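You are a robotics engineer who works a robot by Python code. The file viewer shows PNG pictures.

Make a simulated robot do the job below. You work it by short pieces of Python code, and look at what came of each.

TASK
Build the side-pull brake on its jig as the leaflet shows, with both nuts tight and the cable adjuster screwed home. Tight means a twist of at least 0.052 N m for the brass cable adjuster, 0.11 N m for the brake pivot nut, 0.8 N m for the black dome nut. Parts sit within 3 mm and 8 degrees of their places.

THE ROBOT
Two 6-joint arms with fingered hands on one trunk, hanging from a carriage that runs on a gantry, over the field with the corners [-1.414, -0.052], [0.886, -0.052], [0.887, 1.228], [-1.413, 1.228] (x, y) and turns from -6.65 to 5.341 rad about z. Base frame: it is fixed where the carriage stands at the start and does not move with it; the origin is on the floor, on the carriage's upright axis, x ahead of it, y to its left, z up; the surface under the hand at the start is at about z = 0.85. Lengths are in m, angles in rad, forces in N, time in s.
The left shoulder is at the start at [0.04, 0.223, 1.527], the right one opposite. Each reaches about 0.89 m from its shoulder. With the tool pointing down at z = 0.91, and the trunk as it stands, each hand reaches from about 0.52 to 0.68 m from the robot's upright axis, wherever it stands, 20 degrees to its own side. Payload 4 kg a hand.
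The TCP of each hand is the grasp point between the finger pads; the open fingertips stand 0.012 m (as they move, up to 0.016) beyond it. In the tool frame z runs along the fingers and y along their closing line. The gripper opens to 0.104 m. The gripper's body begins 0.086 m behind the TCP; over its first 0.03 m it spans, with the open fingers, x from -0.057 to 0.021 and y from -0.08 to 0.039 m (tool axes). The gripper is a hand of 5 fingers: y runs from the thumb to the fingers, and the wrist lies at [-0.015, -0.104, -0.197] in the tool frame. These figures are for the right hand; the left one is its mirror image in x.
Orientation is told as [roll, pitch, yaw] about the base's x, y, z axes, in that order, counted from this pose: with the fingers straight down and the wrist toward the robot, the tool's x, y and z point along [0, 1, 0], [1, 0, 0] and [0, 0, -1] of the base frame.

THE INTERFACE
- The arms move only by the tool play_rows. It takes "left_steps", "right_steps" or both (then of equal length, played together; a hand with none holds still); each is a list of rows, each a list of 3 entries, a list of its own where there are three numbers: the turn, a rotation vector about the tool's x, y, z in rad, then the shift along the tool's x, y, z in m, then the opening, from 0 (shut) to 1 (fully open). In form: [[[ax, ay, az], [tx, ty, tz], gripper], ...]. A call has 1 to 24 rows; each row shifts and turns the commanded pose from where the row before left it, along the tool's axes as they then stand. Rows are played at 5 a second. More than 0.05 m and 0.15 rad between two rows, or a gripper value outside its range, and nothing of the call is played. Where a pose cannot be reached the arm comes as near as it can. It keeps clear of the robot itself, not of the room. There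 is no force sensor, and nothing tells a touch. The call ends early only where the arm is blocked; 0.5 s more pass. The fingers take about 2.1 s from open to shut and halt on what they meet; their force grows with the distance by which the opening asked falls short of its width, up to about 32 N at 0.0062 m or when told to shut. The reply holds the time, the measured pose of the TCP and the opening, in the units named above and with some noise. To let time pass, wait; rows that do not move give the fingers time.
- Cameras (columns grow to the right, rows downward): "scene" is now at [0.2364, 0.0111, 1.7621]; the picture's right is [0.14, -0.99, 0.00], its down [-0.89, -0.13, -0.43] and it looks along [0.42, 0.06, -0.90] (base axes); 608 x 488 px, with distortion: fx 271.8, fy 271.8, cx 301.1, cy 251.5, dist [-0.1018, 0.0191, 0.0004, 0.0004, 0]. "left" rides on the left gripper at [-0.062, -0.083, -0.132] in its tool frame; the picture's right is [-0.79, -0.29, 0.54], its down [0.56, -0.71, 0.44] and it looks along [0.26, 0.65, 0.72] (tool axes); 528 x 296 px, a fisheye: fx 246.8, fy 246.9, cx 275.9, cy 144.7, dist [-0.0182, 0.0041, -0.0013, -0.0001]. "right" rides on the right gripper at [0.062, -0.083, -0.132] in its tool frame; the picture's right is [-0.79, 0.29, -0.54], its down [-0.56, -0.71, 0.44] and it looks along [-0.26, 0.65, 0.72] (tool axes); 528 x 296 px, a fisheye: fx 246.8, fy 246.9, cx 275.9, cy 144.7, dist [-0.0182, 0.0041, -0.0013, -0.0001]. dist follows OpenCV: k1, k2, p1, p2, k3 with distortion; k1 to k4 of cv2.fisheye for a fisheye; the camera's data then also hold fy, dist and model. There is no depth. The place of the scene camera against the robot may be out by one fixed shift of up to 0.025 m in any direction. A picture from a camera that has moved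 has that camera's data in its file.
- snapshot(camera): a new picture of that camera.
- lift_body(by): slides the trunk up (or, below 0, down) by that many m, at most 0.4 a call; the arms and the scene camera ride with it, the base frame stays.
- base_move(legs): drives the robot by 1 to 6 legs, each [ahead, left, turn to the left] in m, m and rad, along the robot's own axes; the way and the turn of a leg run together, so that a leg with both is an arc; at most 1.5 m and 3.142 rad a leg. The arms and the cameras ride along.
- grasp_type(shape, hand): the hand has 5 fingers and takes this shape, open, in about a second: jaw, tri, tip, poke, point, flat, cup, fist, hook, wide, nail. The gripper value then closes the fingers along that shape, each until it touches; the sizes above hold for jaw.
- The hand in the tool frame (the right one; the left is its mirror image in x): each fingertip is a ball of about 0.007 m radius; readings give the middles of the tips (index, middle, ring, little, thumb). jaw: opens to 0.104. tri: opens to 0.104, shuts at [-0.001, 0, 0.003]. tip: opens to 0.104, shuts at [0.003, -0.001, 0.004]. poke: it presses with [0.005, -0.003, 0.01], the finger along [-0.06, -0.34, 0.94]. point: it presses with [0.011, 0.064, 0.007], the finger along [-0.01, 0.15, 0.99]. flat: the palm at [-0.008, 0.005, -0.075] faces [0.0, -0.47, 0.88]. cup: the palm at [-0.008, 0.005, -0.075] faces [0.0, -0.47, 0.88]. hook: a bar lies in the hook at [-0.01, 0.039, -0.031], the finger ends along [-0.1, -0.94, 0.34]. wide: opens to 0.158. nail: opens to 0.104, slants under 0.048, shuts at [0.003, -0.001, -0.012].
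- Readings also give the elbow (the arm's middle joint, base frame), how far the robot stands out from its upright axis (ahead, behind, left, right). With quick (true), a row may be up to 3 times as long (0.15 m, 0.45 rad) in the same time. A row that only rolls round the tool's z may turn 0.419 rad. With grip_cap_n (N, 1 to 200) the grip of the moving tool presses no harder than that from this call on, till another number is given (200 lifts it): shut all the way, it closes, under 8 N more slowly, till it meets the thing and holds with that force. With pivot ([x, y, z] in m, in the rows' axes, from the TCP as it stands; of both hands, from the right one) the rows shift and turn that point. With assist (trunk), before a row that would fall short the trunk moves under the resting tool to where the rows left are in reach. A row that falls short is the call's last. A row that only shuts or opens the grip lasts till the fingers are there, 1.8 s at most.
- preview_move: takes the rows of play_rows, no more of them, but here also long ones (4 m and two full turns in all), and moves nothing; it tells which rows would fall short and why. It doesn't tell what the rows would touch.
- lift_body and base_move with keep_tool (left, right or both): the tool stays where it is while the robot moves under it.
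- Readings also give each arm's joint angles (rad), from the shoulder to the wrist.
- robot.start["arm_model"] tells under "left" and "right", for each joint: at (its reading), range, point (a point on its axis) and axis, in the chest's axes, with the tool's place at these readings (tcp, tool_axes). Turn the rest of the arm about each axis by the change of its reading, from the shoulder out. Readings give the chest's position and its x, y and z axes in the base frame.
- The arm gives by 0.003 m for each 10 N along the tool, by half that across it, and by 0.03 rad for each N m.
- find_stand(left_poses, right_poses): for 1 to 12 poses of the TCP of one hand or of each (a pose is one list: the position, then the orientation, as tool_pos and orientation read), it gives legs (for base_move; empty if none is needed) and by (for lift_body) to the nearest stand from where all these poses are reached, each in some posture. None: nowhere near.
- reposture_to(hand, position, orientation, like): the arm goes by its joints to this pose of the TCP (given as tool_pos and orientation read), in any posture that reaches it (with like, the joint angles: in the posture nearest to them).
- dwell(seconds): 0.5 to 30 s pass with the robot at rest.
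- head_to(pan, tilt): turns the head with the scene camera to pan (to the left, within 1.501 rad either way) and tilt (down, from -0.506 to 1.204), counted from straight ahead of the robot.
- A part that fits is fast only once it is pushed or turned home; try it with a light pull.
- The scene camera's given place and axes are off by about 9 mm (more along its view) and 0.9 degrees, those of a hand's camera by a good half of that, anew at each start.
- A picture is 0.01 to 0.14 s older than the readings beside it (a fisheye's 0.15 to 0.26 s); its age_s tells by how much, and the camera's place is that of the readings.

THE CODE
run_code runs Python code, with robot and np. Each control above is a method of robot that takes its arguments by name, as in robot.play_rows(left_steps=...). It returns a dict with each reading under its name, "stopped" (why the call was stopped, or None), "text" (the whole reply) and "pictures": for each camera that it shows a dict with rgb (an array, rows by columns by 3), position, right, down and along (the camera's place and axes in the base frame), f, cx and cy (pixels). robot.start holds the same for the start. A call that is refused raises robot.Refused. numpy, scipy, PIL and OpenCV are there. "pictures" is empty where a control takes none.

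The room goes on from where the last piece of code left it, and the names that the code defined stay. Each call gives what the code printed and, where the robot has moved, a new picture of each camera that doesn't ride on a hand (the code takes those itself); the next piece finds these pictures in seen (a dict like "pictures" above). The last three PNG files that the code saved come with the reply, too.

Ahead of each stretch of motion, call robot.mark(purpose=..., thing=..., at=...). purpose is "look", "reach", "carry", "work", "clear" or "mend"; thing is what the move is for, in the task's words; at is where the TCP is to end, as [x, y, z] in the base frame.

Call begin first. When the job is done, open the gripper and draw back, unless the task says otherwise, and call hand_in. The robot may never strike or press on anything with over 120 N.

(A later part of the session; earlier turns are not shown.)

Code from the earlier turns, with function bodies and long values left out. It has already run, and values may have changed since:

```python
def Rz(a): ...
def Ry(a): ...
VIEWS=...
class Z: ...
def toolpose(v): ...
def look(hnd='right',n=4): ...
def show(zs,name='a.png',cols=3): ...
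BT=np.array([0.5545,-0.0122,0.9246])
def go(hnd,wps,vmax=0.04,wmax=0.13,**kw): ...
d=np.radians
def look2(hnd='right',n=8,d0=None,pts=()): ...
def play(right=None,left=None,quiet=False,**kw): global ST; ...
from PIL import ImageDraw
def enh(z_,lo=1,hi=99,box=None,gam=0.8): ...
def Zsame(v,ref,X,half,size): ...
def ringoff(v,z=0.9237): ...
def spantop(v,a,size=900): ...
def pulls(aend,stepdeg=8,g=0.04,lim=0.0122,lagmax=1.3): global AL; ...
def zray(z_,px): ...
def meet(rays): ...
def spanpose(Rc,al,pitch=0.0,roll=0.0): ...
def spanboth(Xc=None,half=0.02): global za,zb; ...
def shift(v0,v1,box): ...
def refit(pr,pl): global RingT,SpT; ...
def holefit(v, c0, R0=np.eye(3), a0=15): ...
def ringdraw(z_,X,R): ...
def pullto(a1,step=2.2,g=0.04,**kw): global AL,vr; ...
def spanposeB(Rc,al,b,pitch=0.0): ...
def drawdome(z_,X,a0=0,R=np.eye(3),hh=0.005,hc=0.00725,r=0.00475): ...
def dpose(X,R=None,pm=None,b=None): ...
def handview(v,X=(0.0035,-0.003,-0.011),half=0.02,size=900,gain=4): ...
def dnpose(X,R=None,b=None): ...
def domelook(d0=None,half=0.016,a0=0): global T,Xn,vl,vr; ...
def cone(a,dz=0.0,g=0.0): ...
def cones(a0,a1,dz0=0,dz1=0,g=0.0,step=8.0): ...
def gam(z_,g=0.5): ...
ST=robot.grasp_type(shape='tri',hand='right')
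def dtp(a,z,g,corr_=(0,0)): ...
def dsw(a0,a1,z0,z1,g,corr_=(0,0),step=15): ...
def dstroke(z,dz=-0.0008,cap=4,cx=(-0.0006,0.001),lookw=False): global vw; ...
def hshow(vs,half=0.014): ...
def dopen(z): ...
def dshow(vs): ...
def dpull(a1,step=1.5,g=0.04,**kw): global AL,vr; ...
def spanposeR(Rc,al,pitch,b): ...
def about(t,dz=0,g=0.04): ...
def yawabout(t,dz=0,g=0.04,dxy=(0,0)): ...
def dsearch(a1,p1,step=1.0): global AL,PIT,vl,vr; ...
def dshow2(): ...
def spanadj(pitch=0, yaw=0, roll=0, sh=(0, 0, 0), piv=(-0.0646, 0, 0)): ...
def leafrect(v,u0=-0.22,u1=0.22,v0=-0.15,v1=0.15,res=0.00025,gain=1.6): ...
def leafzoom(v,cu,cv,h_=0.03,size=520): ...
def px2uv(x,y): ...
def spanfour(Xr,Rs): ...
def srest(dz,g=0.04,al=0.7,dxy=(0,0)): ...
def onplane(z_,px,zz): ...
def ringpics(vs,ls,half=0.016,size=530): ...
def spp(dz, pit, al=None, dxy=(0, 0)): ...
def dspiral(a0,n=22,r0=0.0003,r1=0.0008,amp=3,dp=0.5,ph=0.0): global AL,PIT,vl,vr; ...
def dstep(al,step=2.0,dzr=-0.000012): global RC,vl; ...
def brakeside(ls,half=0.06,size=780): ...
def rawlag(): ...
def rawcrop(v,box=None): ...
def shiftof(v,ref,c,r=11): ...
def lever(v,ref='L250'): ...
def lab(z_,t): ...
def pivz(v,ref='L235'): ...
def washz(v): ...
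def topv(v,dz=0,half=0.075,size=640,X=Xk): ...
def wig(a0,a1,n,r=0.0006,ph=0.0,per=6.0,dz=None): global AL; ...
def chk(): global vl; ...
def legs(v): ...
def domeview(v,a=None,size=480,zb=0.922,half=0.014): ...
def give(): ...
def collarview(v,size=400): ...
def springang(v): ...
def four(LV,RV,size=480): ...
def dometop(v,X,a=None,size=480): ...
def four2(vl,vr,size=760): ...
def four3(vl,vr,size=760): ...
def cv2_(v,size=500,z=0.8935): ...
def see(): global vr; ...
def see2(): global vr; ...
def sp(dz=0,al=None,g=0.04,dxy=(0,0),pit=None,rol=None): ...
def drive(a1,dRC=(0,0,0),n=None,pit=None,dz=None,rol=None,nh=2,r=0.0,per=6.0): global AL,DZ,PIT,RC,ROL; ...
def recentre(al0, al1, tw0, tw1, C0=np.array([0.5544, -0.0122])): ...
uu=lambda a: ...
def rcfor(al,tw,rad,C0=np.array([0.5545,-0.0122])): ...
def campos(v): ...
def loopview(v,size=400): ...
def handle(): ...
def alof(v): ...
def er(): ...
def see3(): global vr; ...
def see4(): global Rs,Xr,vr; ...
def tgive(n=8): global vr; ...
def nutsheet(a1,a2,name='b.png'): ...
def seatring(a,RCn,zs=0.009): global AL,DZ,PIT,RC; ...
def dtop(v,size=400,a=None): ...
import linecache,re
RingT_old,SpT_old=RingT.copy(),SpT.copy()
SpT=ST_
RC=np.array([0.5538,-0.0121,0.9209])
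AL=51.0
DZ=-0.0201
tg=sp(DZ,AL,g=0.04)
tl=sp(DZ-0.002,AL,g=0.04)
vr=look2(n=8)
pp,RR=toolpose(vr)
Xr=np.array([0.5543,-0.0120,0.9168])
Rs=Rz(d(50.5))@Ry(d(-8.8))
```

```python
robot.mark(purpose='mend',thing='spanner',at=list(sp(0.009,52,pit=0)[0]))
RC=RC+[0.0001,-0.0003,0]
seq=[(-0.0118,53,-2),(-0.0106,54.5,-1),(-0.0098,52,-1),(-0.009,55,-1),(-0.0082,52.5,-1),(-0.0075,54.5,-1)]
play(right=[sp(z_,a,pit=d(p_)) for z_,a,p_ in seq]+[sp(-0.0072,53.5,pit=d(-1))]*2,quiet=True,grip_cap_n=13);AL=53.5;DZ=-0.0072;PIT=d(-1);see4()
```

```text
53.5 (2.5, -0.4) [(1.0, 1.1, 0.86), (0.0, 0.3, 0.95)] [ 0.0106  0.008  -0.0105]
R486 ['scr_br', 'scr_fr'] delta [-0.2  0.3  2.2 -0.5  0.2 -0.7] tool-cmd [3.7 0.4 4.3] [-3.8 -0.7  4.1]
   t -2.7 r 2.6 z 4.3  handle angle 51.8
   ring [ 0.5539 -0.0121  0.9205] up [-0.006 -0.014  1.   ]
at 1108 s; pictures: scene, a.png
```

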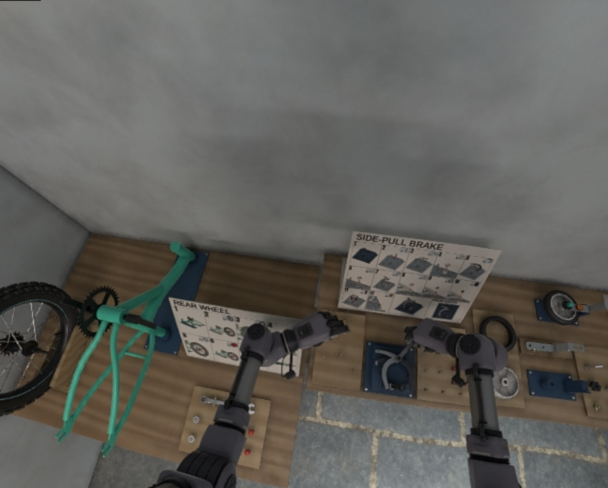

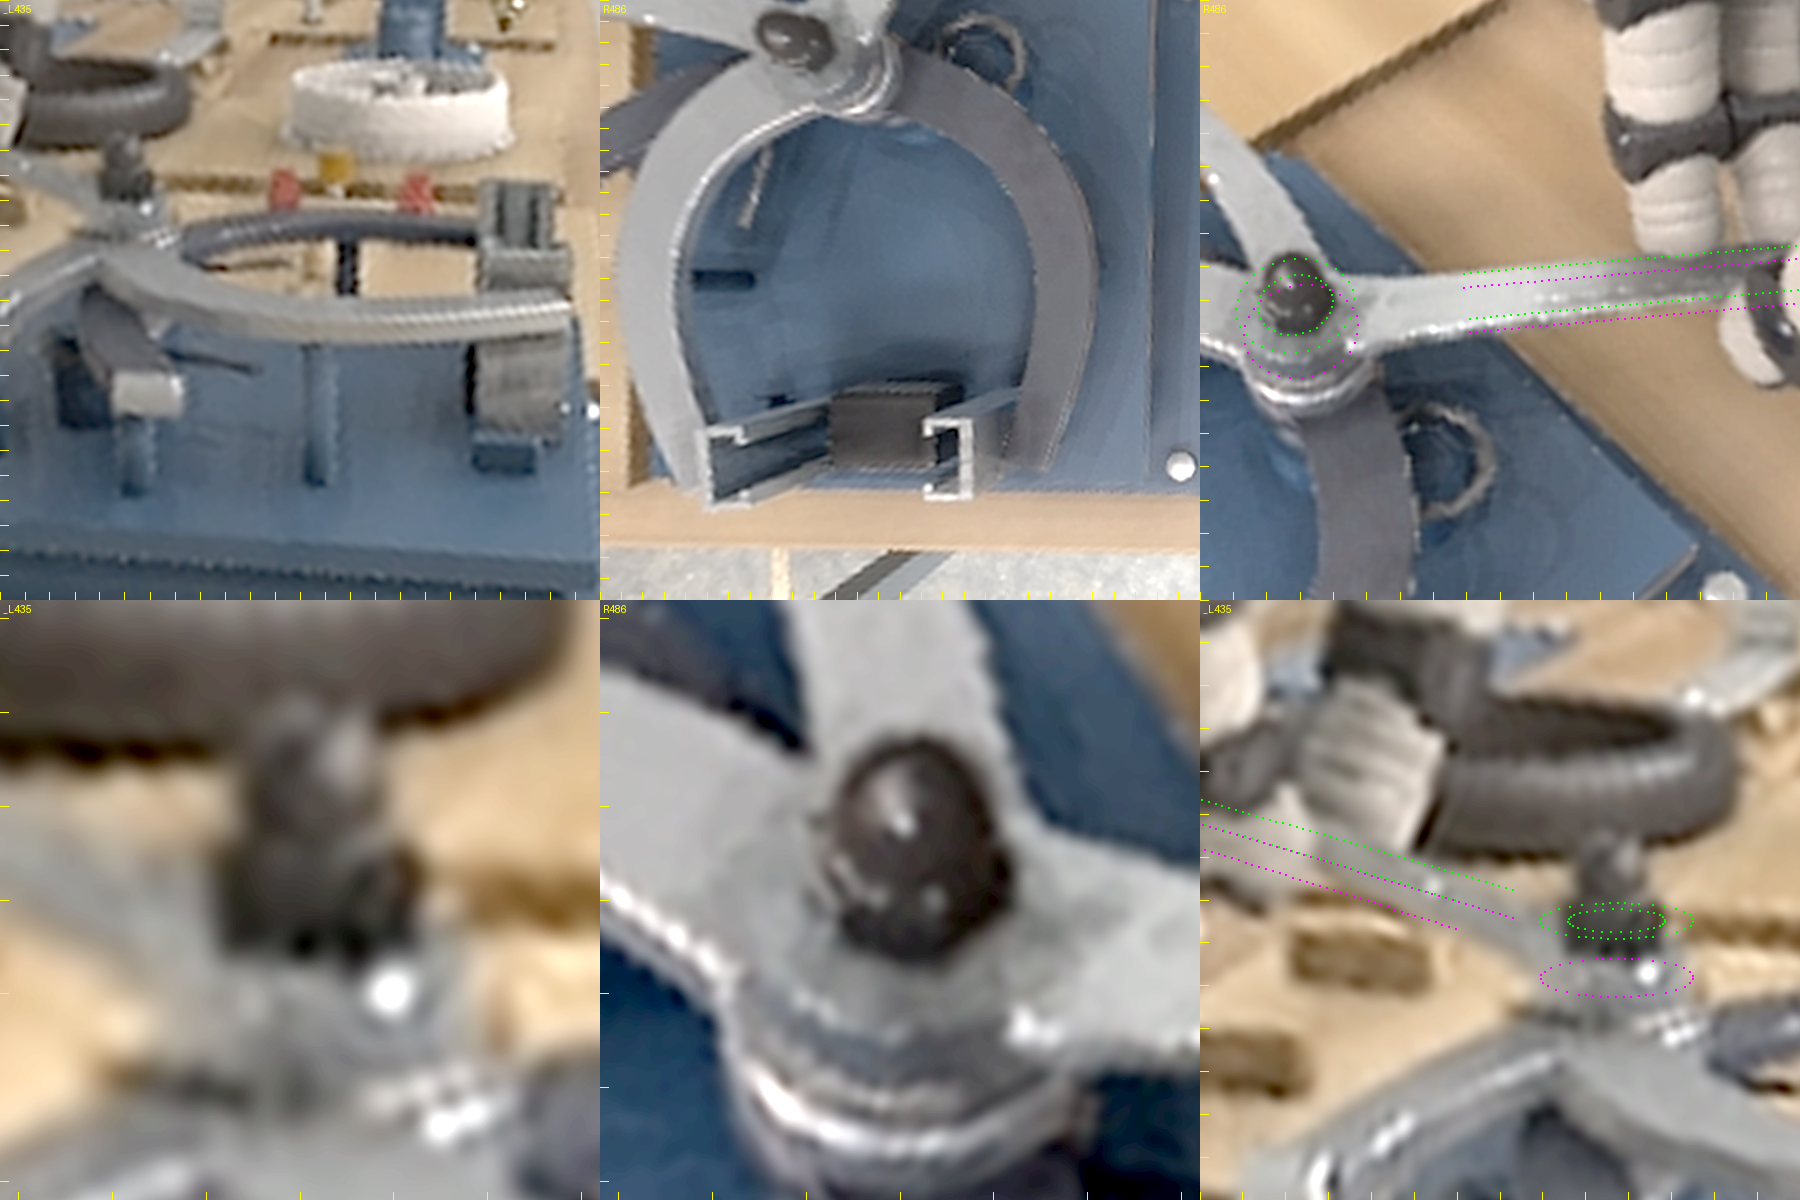

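```python
vr=look2(n=24)
vs=['R451','R469','R470','R479','R480','R481','R485',vr]
def dside(v,size=480):
    z_=enh(Z(v,[BT[0],BT[1],0.9225],0.010,'side',size),0.3,80,gam=0.65);z_.d=ImageDraw.Draw(z_.im);lab(z_,'al %.0f'%alof(v));return z_
show([dside(v) for v in vs],cols=4)
show([dtop(v,480,56) for v in vs],name='b.png',cols=4)
```

```text
R487 ['scr_br', 'scr_fr'] delta [-0.2  0.3  2.2 -0.5  0.2 -0.7] tool-cmd [3.7 0.4 4.3] [-3.8 -0.7  4.1]
at 1108 s; pictures: a.png, b.png
```

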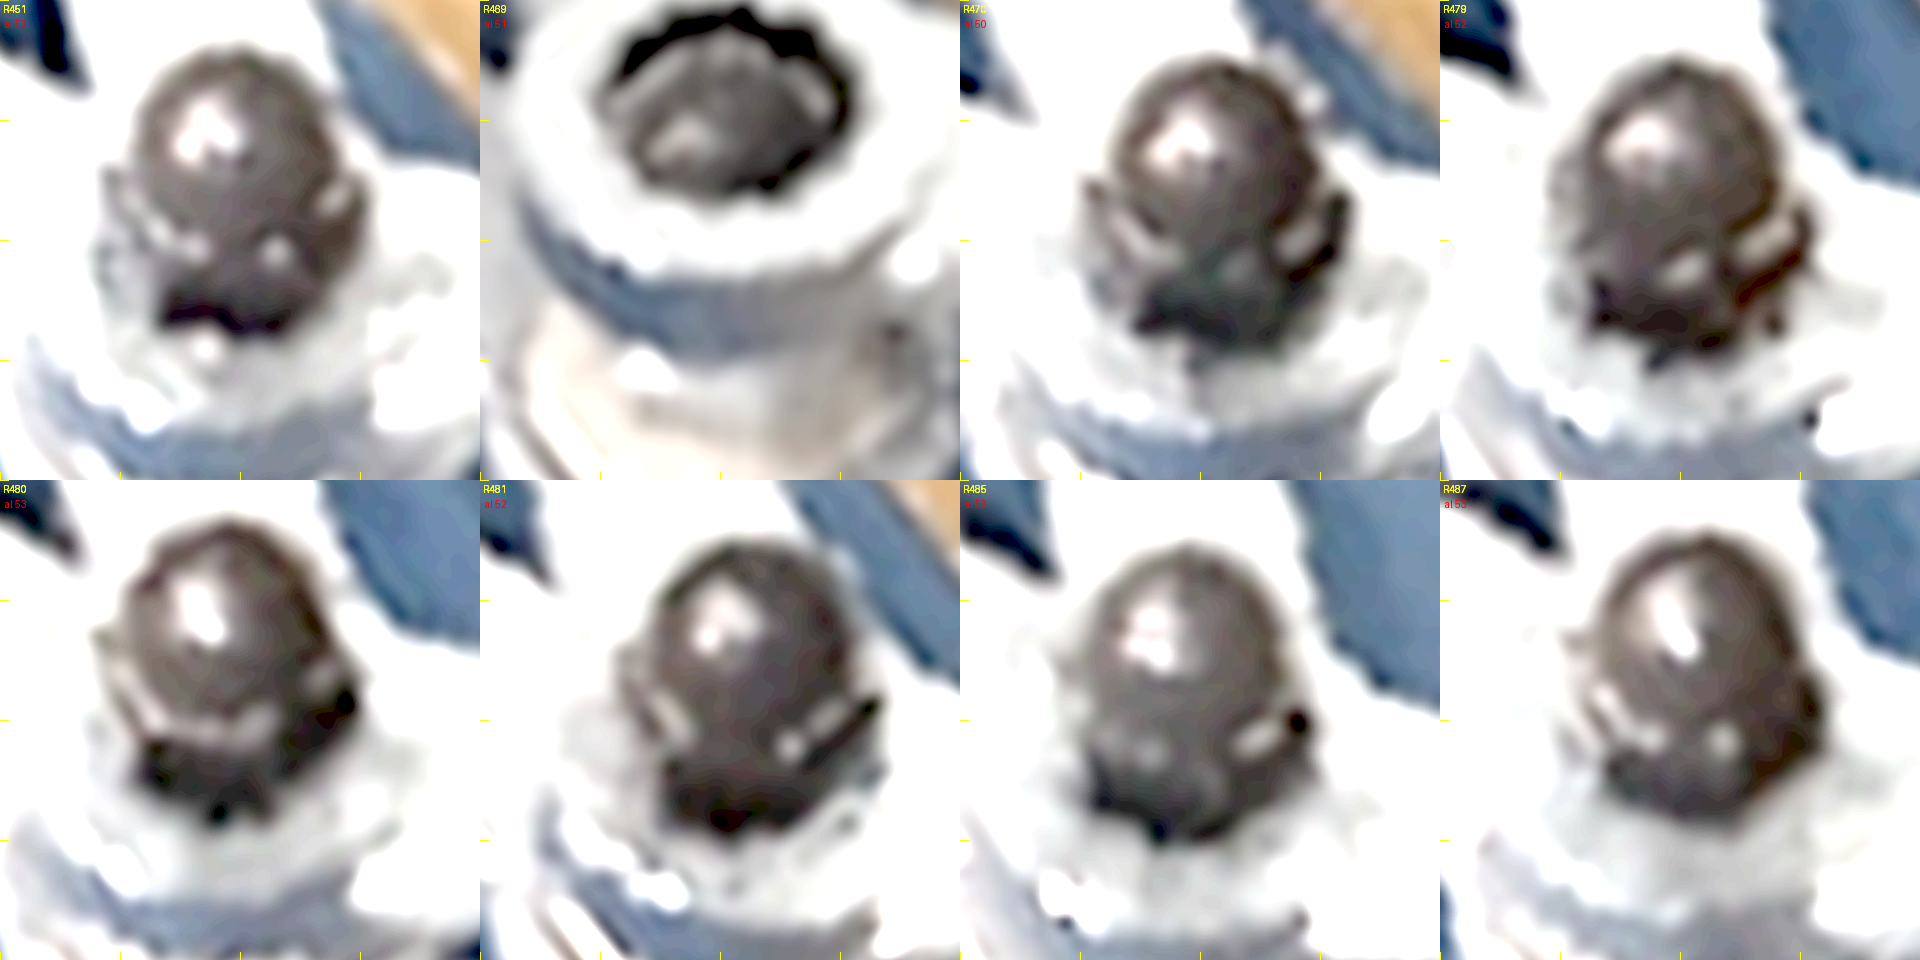

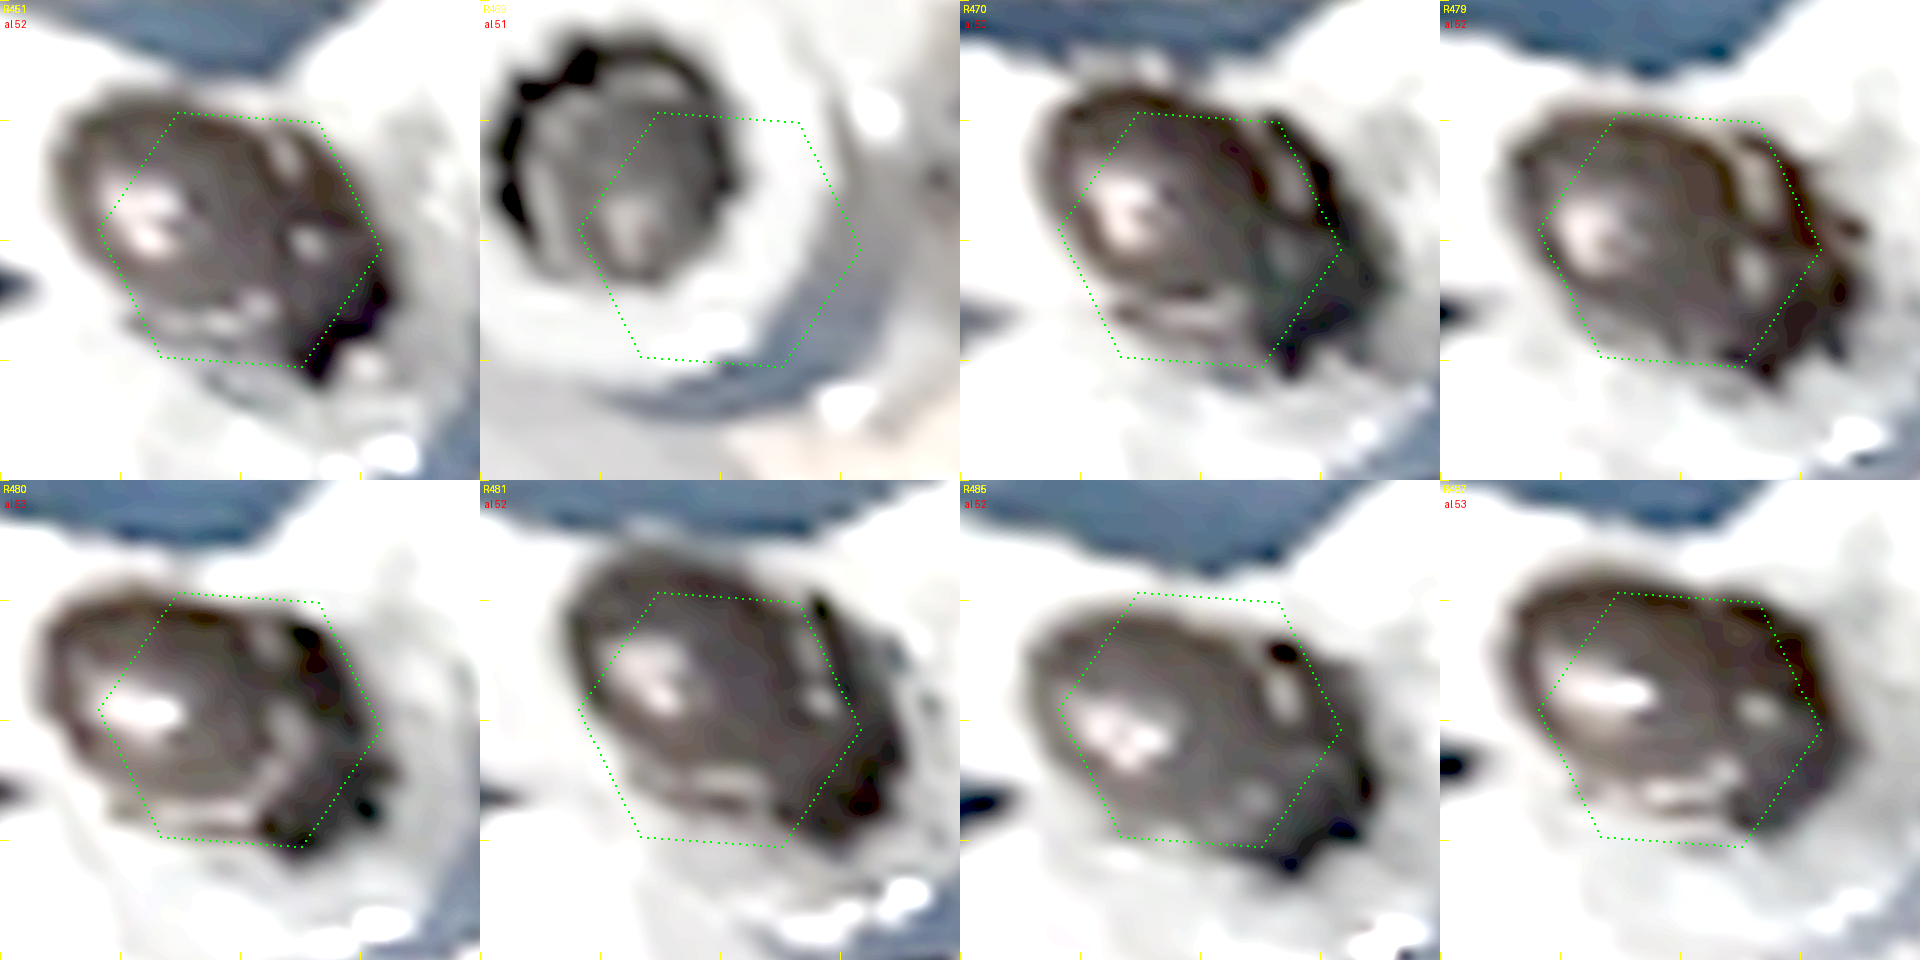

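```python
C1=np.array([0.5541,-0.0121])
drive(61,rcfor(61,0.008,0.0,C1)-RC,n=4,nh=0,pit=0,dz=-0.0098,rol=-1.5)
drive(71.5,rcfor(71.5,0.008,0.0003,C1)-RC,n=5);chk();vr=look2(n=8);er();vA=vr
drive(56,rcfor(56,0.0,0.0,C1)-RC,n=6,nh=0,rol=0,pit=-1.5,dz=-0.0108)
seq=[(-0.0108,54,-2.5),(-0.0106,56.5,-3),(-0.010,54,-3.3),(-0.0094,56,-3.3)]
play(right=[sp(z_,a,pit=d(p_)) for z_,a,p_ in seq]+[sp(-0.009,55,pit=d(-3.3))]*2,quiet=True);AL=55;DZ=-0.009;PIT=d(-3.3);see4()
```

```text
71.5 (3.2, -1.0) [(2.2, 1.1, 0.9), (0.1, 0.0, 0.93)] [ 0.0123  0.0083 -0.0097]
R488 ['scr_br', 'scr_fr'] delta [ 0.5 -0.3  0.4  0.9  1.2 -1.3] tool-cmd [3.4 1.  5.3] [-5.  -3.   0.2]
   t -2.9 r 2.1 z 5.3  handle angle 62.6
55 (2.2, -0.3) [(2.1, 0.5, 0.86), (-0.1, 0.1, 0.97)] [ 0.011   0.0077 -0.01  ]
R489 ['scr_br', 'scr_fr'] delta [-0.   0.2  0.3 -0.2 -0.  -0.9] tool-cmd [3.9 0.9 4.4] [-5.3 -3.9  3.9]
   t -2.7 r 2.9 z 4.4  handle angle 53.1
   ring [ 0.5542 -0.0114  0.9215] up [-0.032 -0.046  0.998]
at 1114 s; pictures: scene, a.png
```

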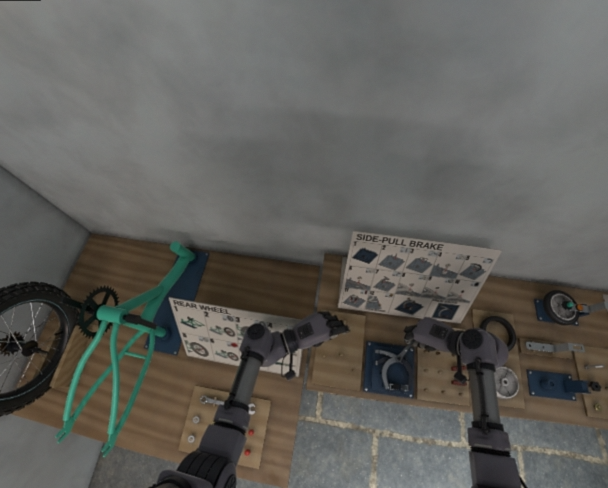

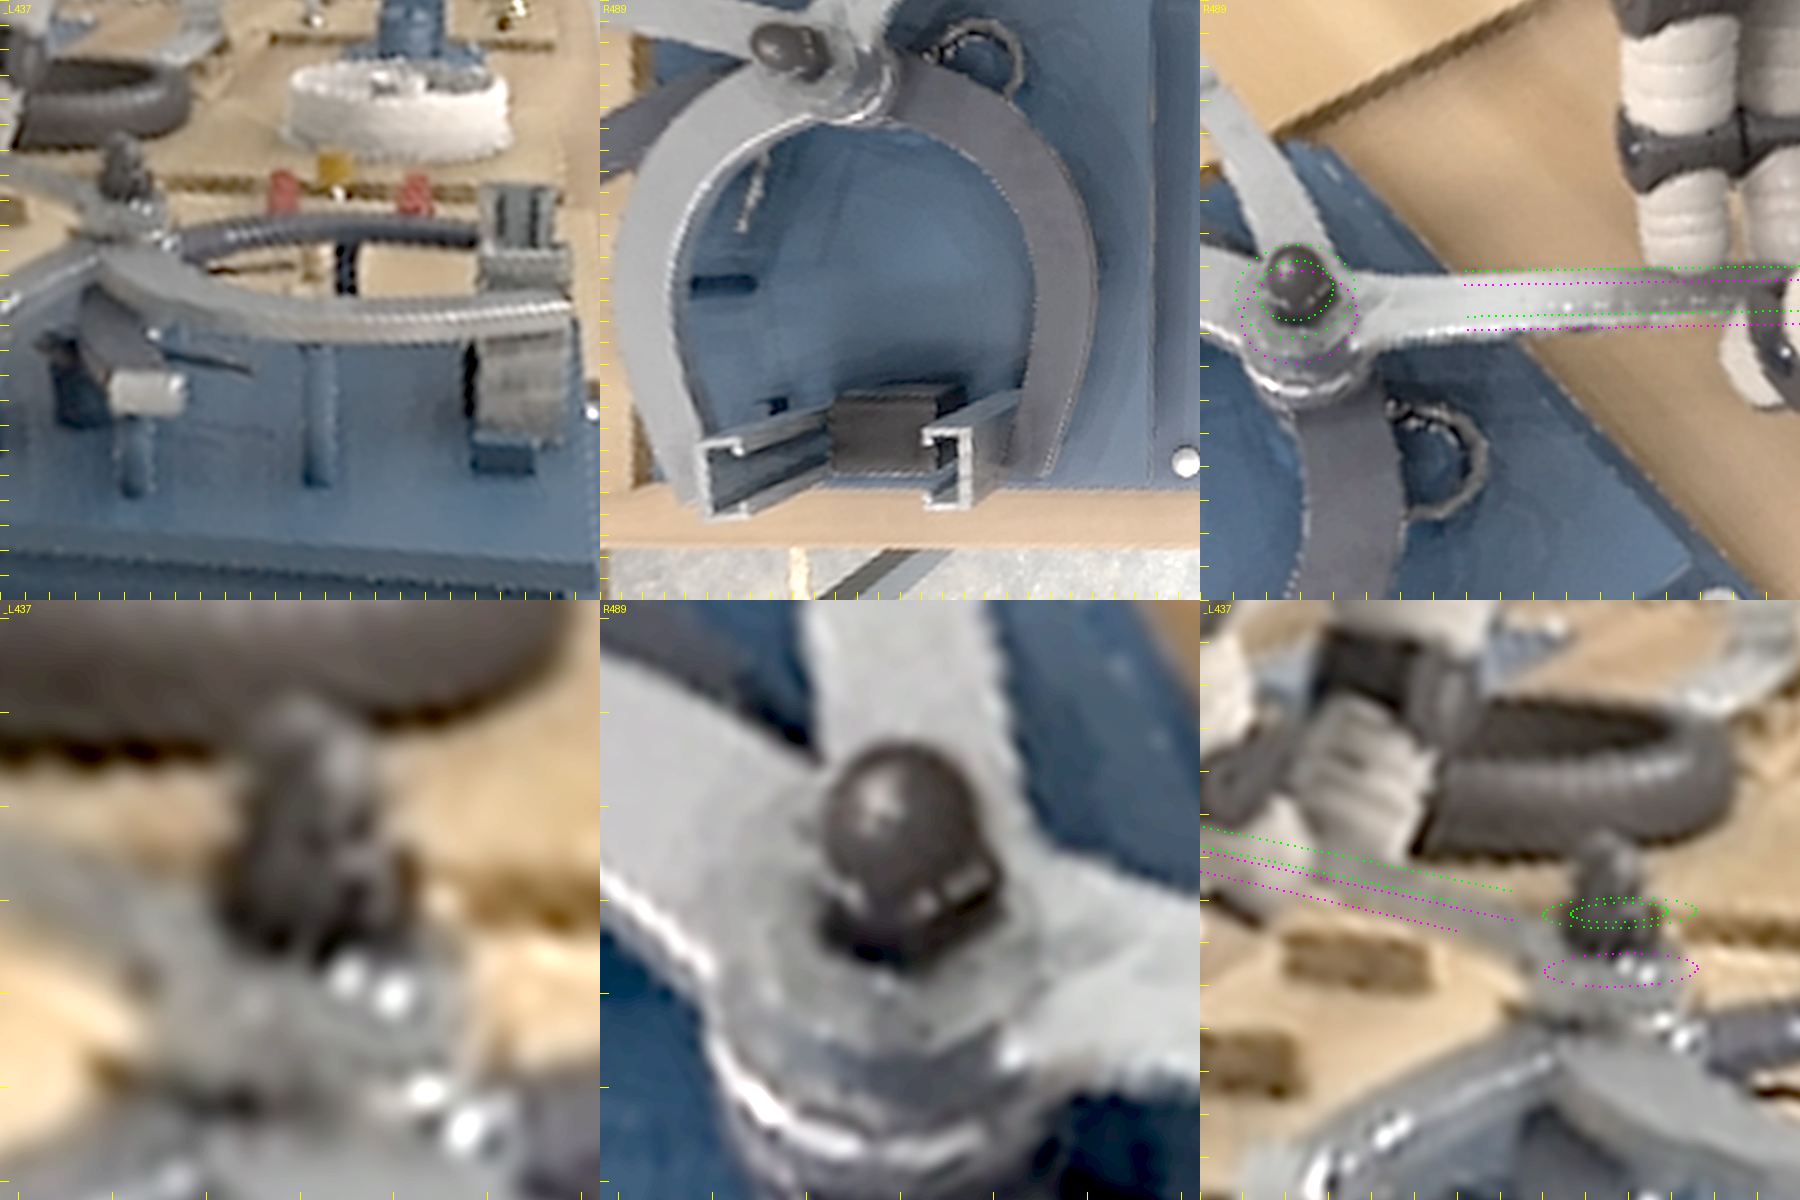

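```python
vl=look('left',30);vr=look2(n=24)
Xv=np.array([BT[0],BT[1],0.918])
def ringm(z_,X,R):
    z_.d=ImageDraw.Draw(z_.im)
    for dz in (0.00325,-0.00325):z_.circ(X+R@[0,0,dz],0.0085,R=R,col=(0,255,0) if dz>0 else (255,0,255))
    return z_
Ls=['L418','L419','L433','L434',vl];print([ (v,v in VIEWS) for v in Ls])
show([enh(Zsame(v,'L140',Xv,0.02,400),0.5,99.5,gam=1.2) for v in Ls]+[enh(Z(v,Xv,0.02,'side',400),0.5,99.5,gam=1.0) for v in ('R467','R470','R484','R485',vr)],cols=5)
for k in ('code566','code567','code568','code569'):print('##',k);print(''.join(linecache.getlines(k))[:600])
```

```text
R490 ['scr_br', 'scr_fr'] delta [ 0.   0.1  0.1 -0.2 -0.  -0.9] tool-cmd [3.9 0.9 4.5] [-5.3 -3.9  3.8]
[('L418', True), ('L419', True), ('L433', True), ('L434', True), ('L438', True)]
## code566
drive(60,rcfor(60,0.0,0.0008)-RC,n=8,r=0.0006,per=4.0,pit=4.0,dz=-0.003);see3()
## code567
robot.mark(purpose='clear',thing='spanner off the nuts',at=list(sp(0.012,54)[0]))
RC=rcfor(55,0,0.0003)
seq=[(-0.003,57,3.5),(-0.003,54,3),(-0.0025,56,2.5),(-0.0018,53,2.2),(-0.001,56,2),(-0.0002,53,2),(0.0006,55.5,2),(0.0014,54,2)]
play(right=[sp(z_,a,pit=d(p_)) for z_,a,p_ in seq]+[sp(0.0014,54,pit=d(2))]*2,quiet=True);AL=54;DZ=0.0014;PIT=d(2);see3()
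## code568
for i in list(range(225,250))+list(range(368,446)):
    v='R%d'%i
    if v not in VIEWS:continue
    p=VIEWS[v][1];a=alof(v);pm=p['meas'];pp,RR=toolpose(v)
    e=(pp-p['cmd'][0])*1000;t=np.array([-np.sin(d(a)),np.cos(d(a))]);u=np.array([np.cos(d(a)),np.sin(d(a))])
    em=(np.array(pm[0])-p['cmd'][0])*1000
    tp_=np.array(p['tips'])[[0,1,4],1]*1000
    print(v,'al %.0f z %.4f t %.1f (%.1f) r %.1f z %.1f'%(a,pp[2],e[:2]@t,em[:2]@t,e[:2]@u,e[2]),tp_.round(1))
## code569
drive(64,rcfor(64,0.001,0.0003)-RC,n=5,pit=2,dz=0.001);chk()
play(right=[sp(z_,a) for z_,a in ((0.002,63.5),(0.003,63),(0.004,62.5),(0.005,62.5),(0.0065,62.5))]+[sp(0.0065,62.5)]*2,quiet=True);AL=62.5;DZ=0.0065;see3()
at 1114 s; pictures: a.png
```

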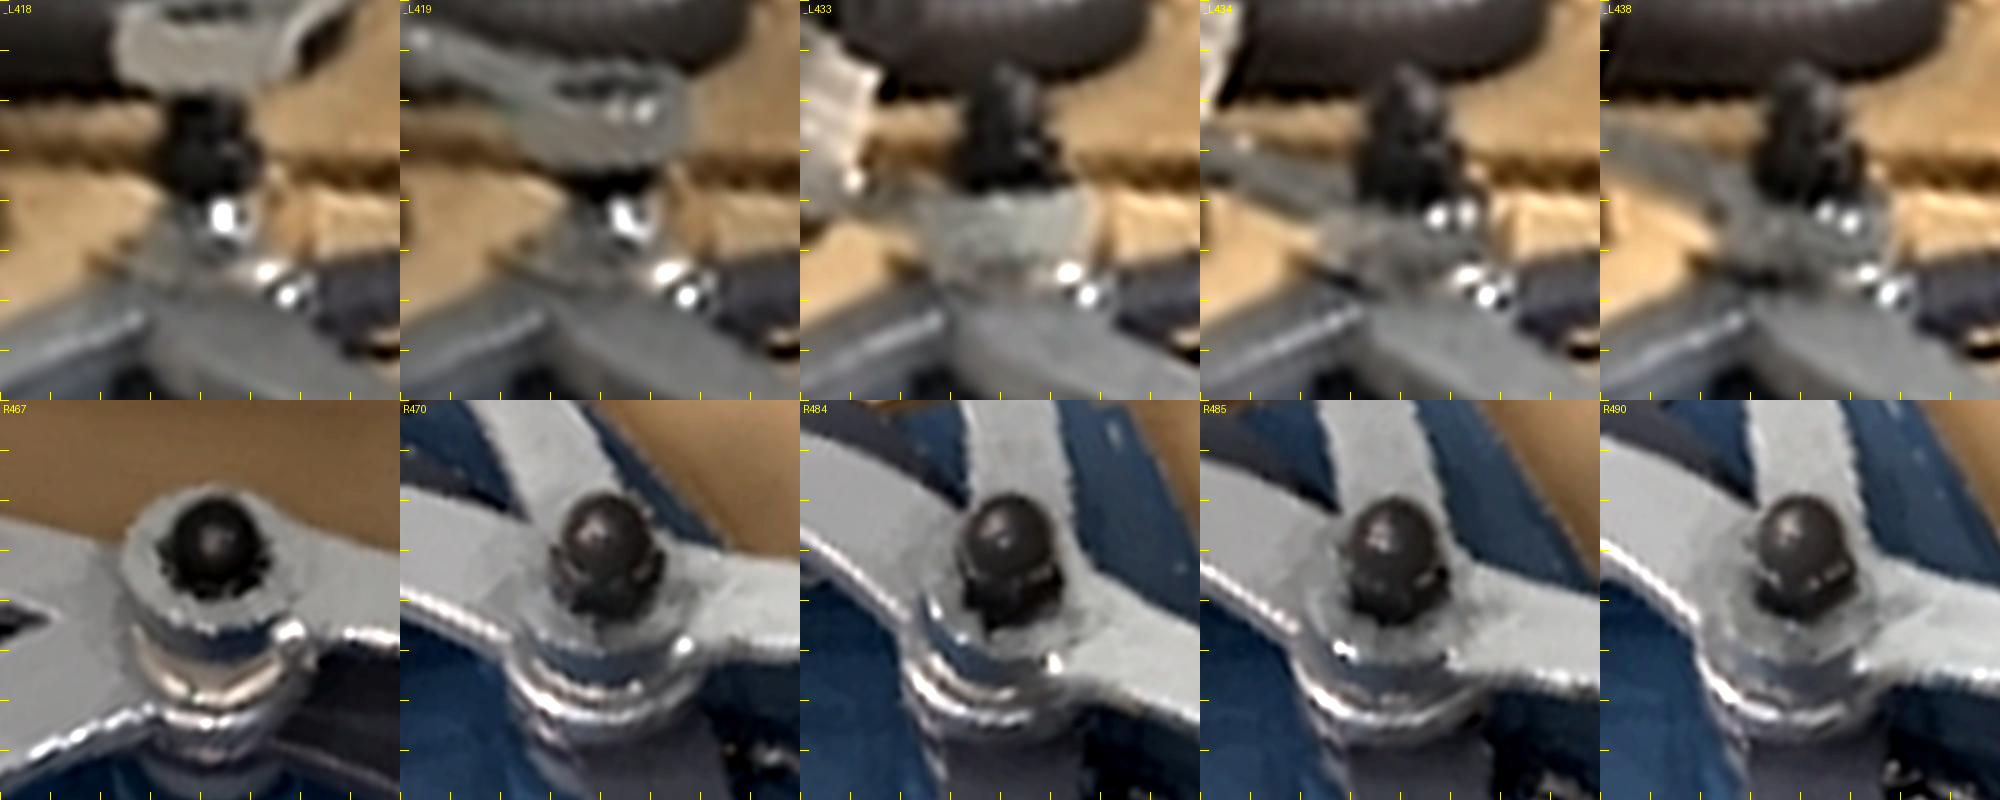

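```python
seq=[(-0.009,54,-3.3,2),(-0.009,56,-3.3,4),(-0.009,53.5,-3.3,5.5),(-0.0088,55.5,-3.3,5.5)]
play(right=[sp(z_,a,pit=d(p_),rol=d(r_)) for z_,a,p_,r_ in seq]+[sp(-0.0088,54.5,pit=d(-3.3),rol=d(5))]*2,quiet=True);AL=54.5;DZ=-0.0088;PIT=d(-3.3);ROL=d(5);see4()
```

```text
54.5 (2.1, 0.3) [(2.0, 0.5, 0.86), (-0.2, 0.3, 0.92)] [ 0.011   0.0077 -0.01  ]
R491 ['scr_br', 'scr_fr'] delta [ 0.2  0.6  0.  -1.2  0.5 -0.5] tool-cmd [3.6 0.4 4.4] [-0.5 -6.4  1.7]
   t -2.7 r 2.4 z 4.4  handle angle 52.7
   ring [ 0.5541 -0.012   0.922 ] up [ 0.036 -0.101  0.994]
at 1115 s; pictures: scene, a.png
```

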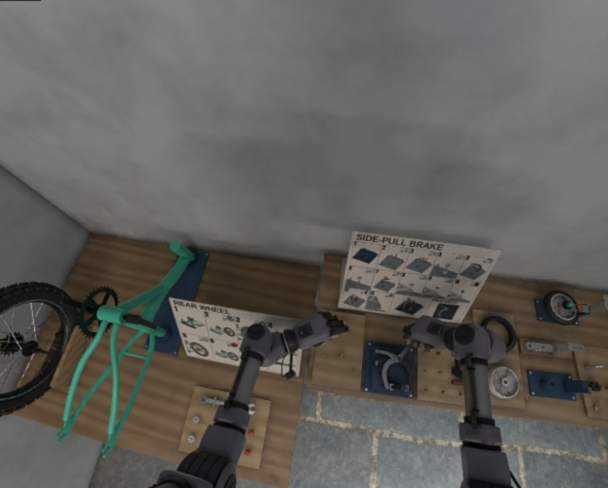

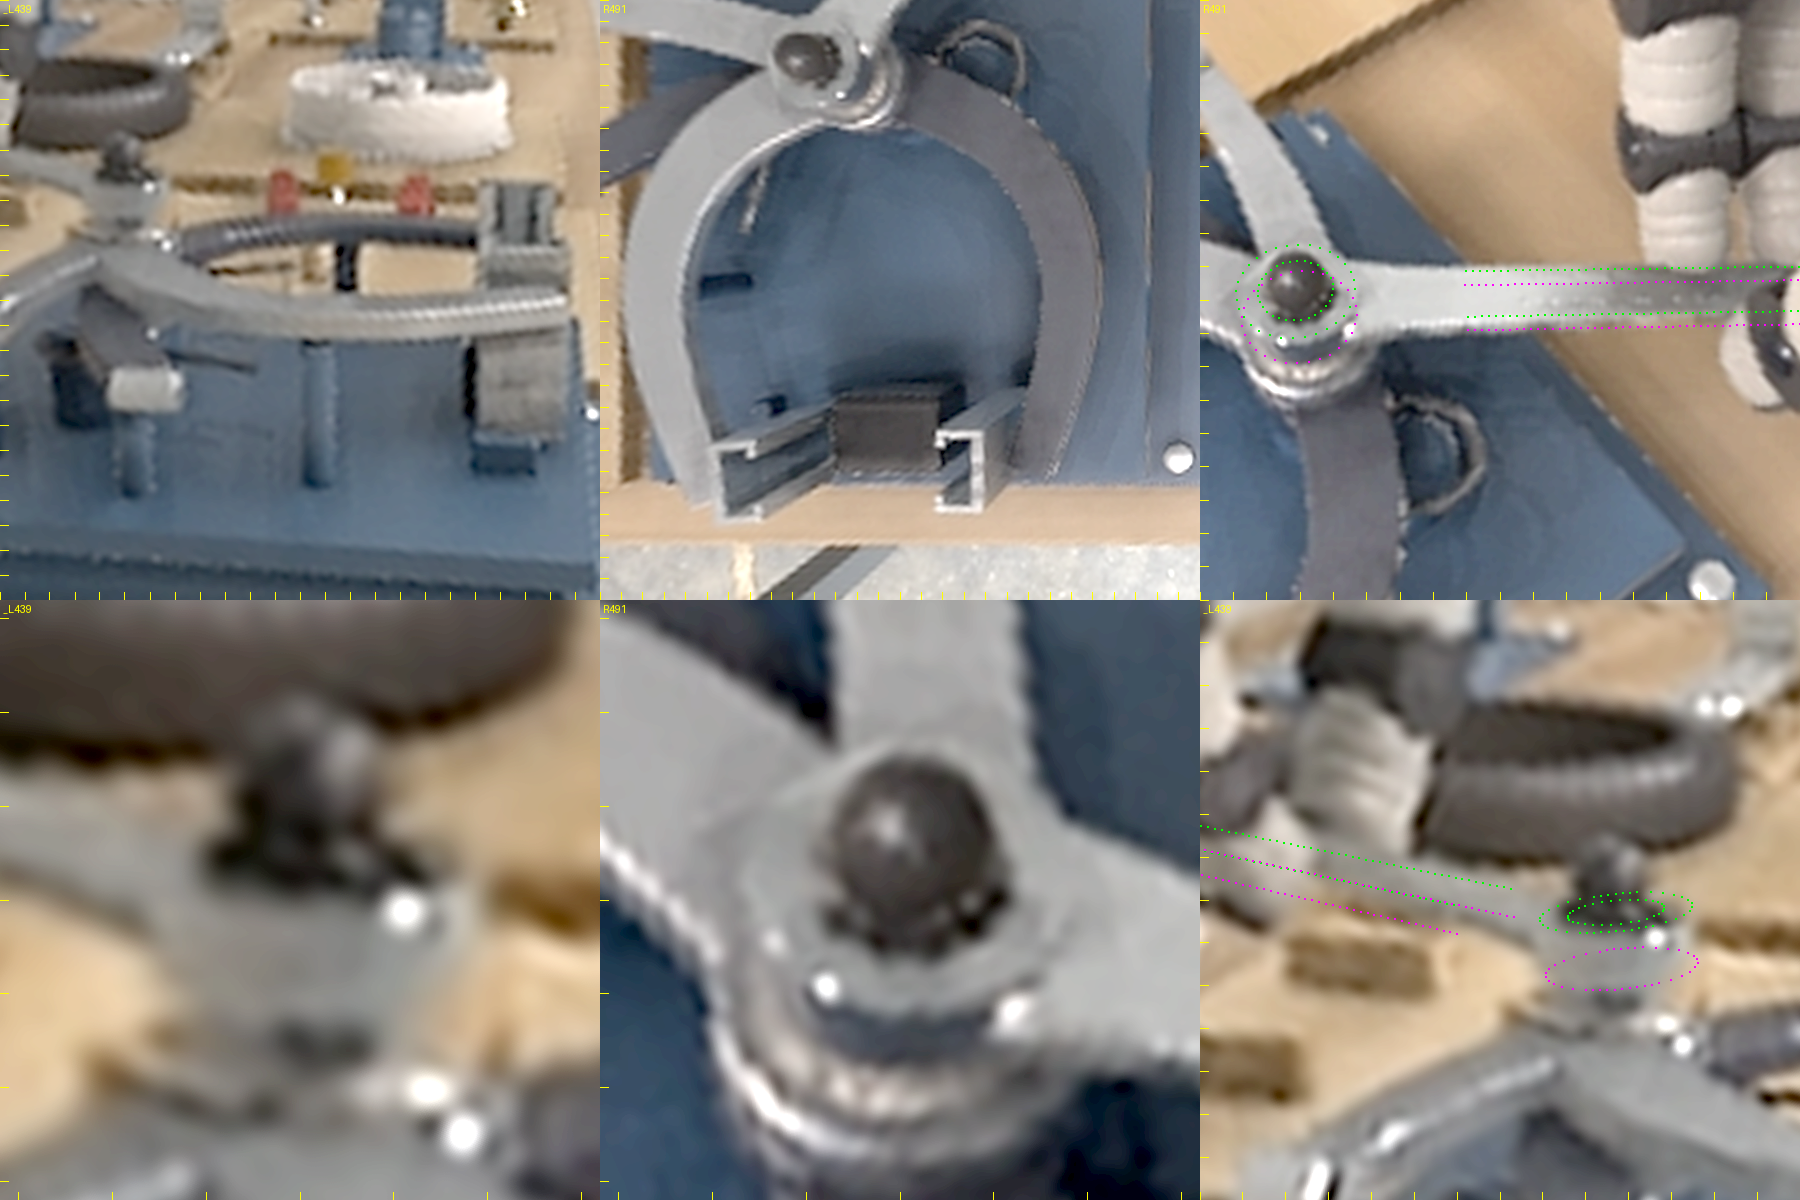

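```python
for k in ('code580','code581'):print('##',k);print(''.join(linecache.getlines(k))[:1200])
Xv=np.array([BT[0],BT[1],0.92])
show([enh(Z(v,Xv,0.016,'side',480),0.5,99.5,gam=0.8) for v in ('R463','R464','R465','R467')]+[enh(Zsame(v,'L140',Xv,0.02,480),0.5,99.5,gam=1.0) for v in ('L413','L414','L415','L417')],cols=4)
for v in ('R448','R468','R469'):
    pp,RR=toolpose(v);print(v,alof(v),pp)
zs=[]
for v in ('R448','R468','R469'):
    pp,RR=toolpose(v);X_=pp+RR@RingT_old+[0,0,0.00325]
    zs.append(enh(Z(v,X_,0.011,'top',600),0.5,99.5,gam=0.9))
show(zs,name='b.png',cols=3)
```

```text
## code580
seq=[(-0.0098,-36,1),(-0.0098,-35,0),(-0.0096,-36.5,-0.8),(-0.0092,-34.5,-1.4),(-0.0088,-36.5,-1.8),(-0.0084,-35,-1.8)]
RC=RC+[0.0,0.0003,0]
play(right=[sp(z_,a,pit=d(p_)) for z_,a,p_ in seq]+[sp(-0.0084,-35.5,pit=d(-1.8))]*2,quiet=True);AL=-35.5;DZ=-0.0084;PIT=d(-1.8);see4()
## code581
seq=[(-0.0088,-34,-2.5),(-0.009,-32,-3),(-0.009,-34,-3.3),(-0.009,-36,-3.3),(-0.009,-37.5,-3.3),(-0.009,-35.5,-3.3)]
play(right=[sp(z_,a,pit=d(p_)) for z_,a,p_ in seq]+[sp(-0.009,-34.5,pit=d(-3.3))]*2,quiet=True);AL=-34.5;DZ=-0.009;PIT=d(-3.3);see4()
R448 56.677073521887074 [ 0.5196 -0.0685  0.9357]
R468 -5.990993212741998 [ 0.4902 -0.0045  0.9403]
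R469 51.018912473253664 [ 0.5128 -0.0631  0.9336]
at 1115 s; pictures: a.png, b.png
```

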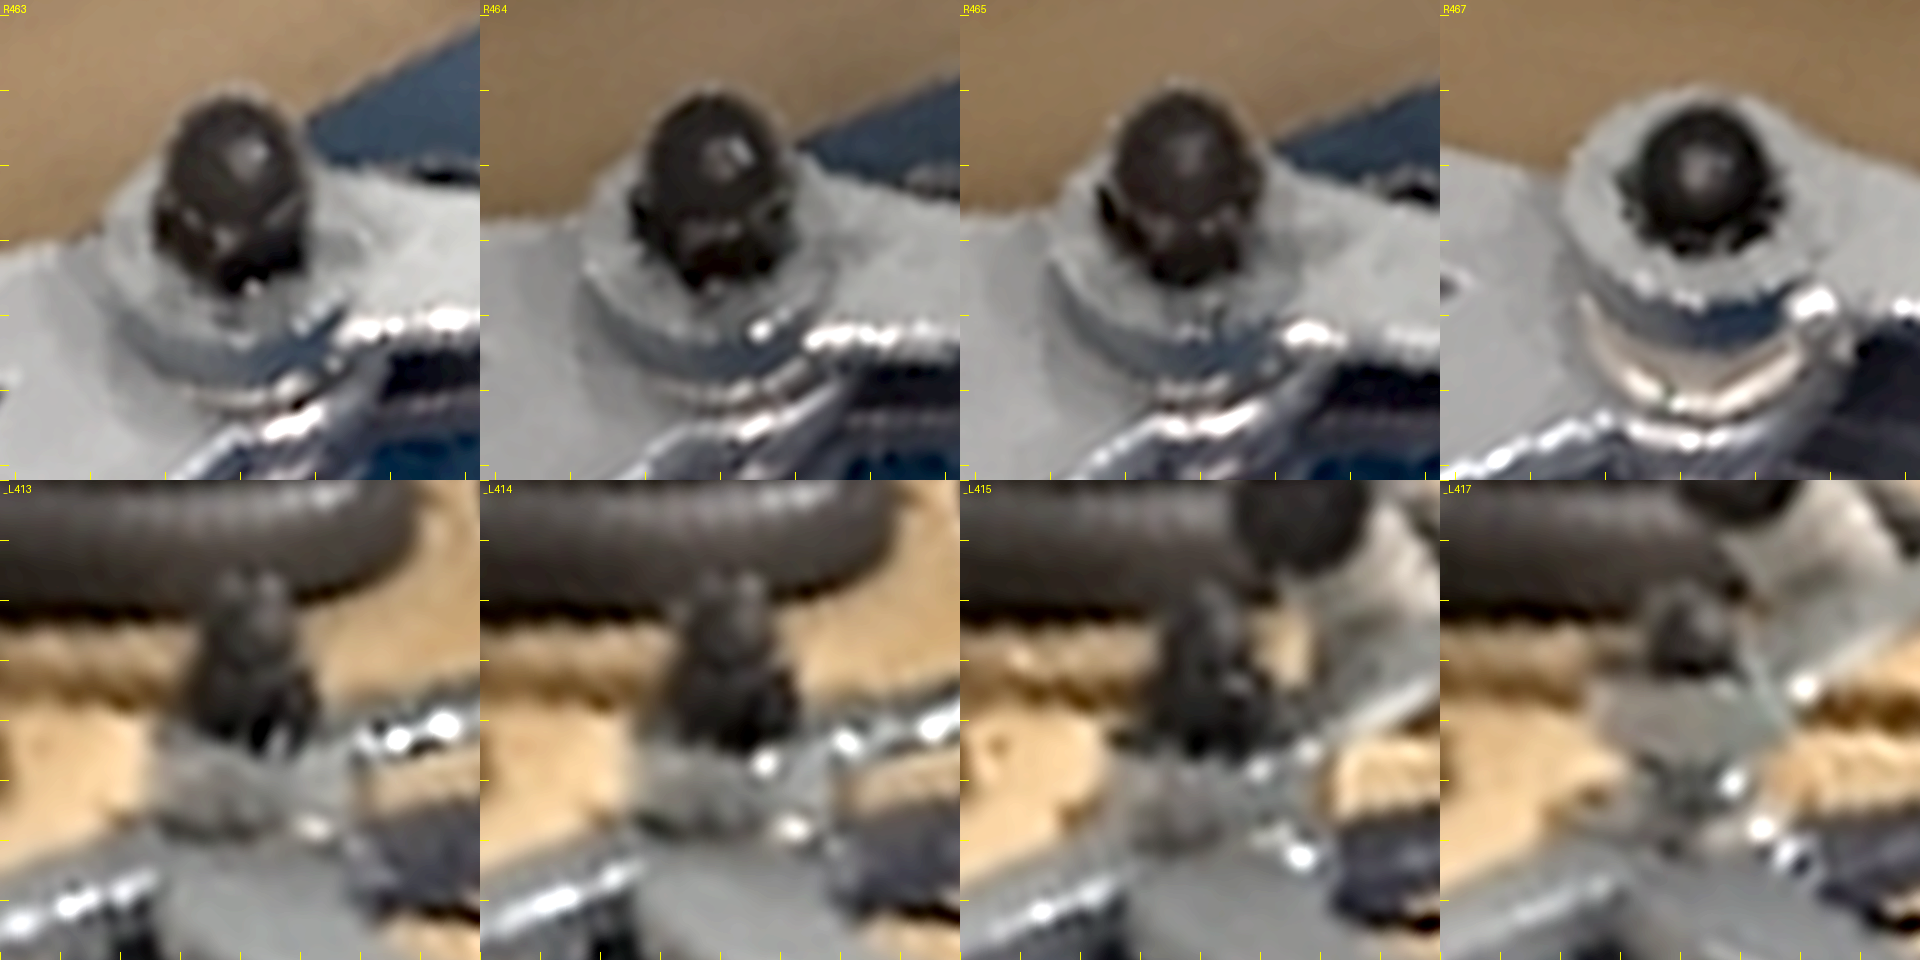

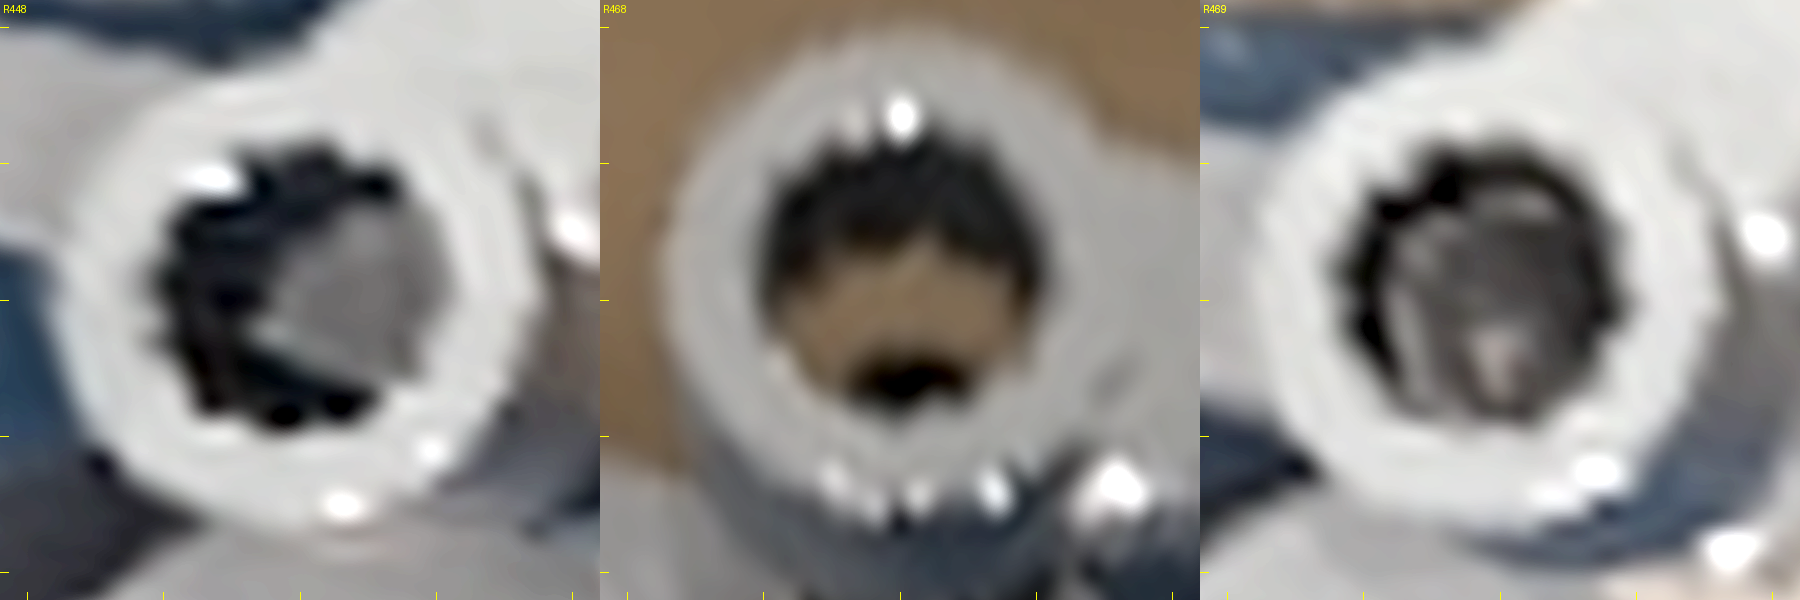

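```python
ROL=d(6.5)
seq=[(-0.0072,55.5,-3),(-0.0056,53.5,-2.7),(-0.004,55.5,-2.4),(-0.0022,53.5,-2.1),(-0.0004,55,-1.8),(0.0015,54,-1.5),(0.0035,54,-1.5),(0.0045,54,-1.5)]
play(right=[sp(z_,a,pit=d(p_)) for z_,a,p_ in seq]+[sp(0.0045,54,pit=d(-1.5))]*2,quiet=True);AL=54;DZ=0.0045;PIT=d(-1.5);see4()
```

```text
54 (2.0, -0.5) [(0.8, 3.1, 0.86), (0.1, 1.6, 0.82)] [ 0.011   0.0077 -0.0103]
R492 ['scr_bl', 'scr_br', 'scr_fr'] delta [ 0.6  0.5  0.8  0.8  0.7 -2.4] tool-cmd [4.6 1.6 3.6] [-5.  -1.9  6.7]
   t -2.8 r 4.0 z 3.6  handle angle 52.2
   ring [ 0.5547 -0.0106  0.932 ] up [ 0.08  -0.086  0.993]
at 1118 s; pictures: scene, a.png
```

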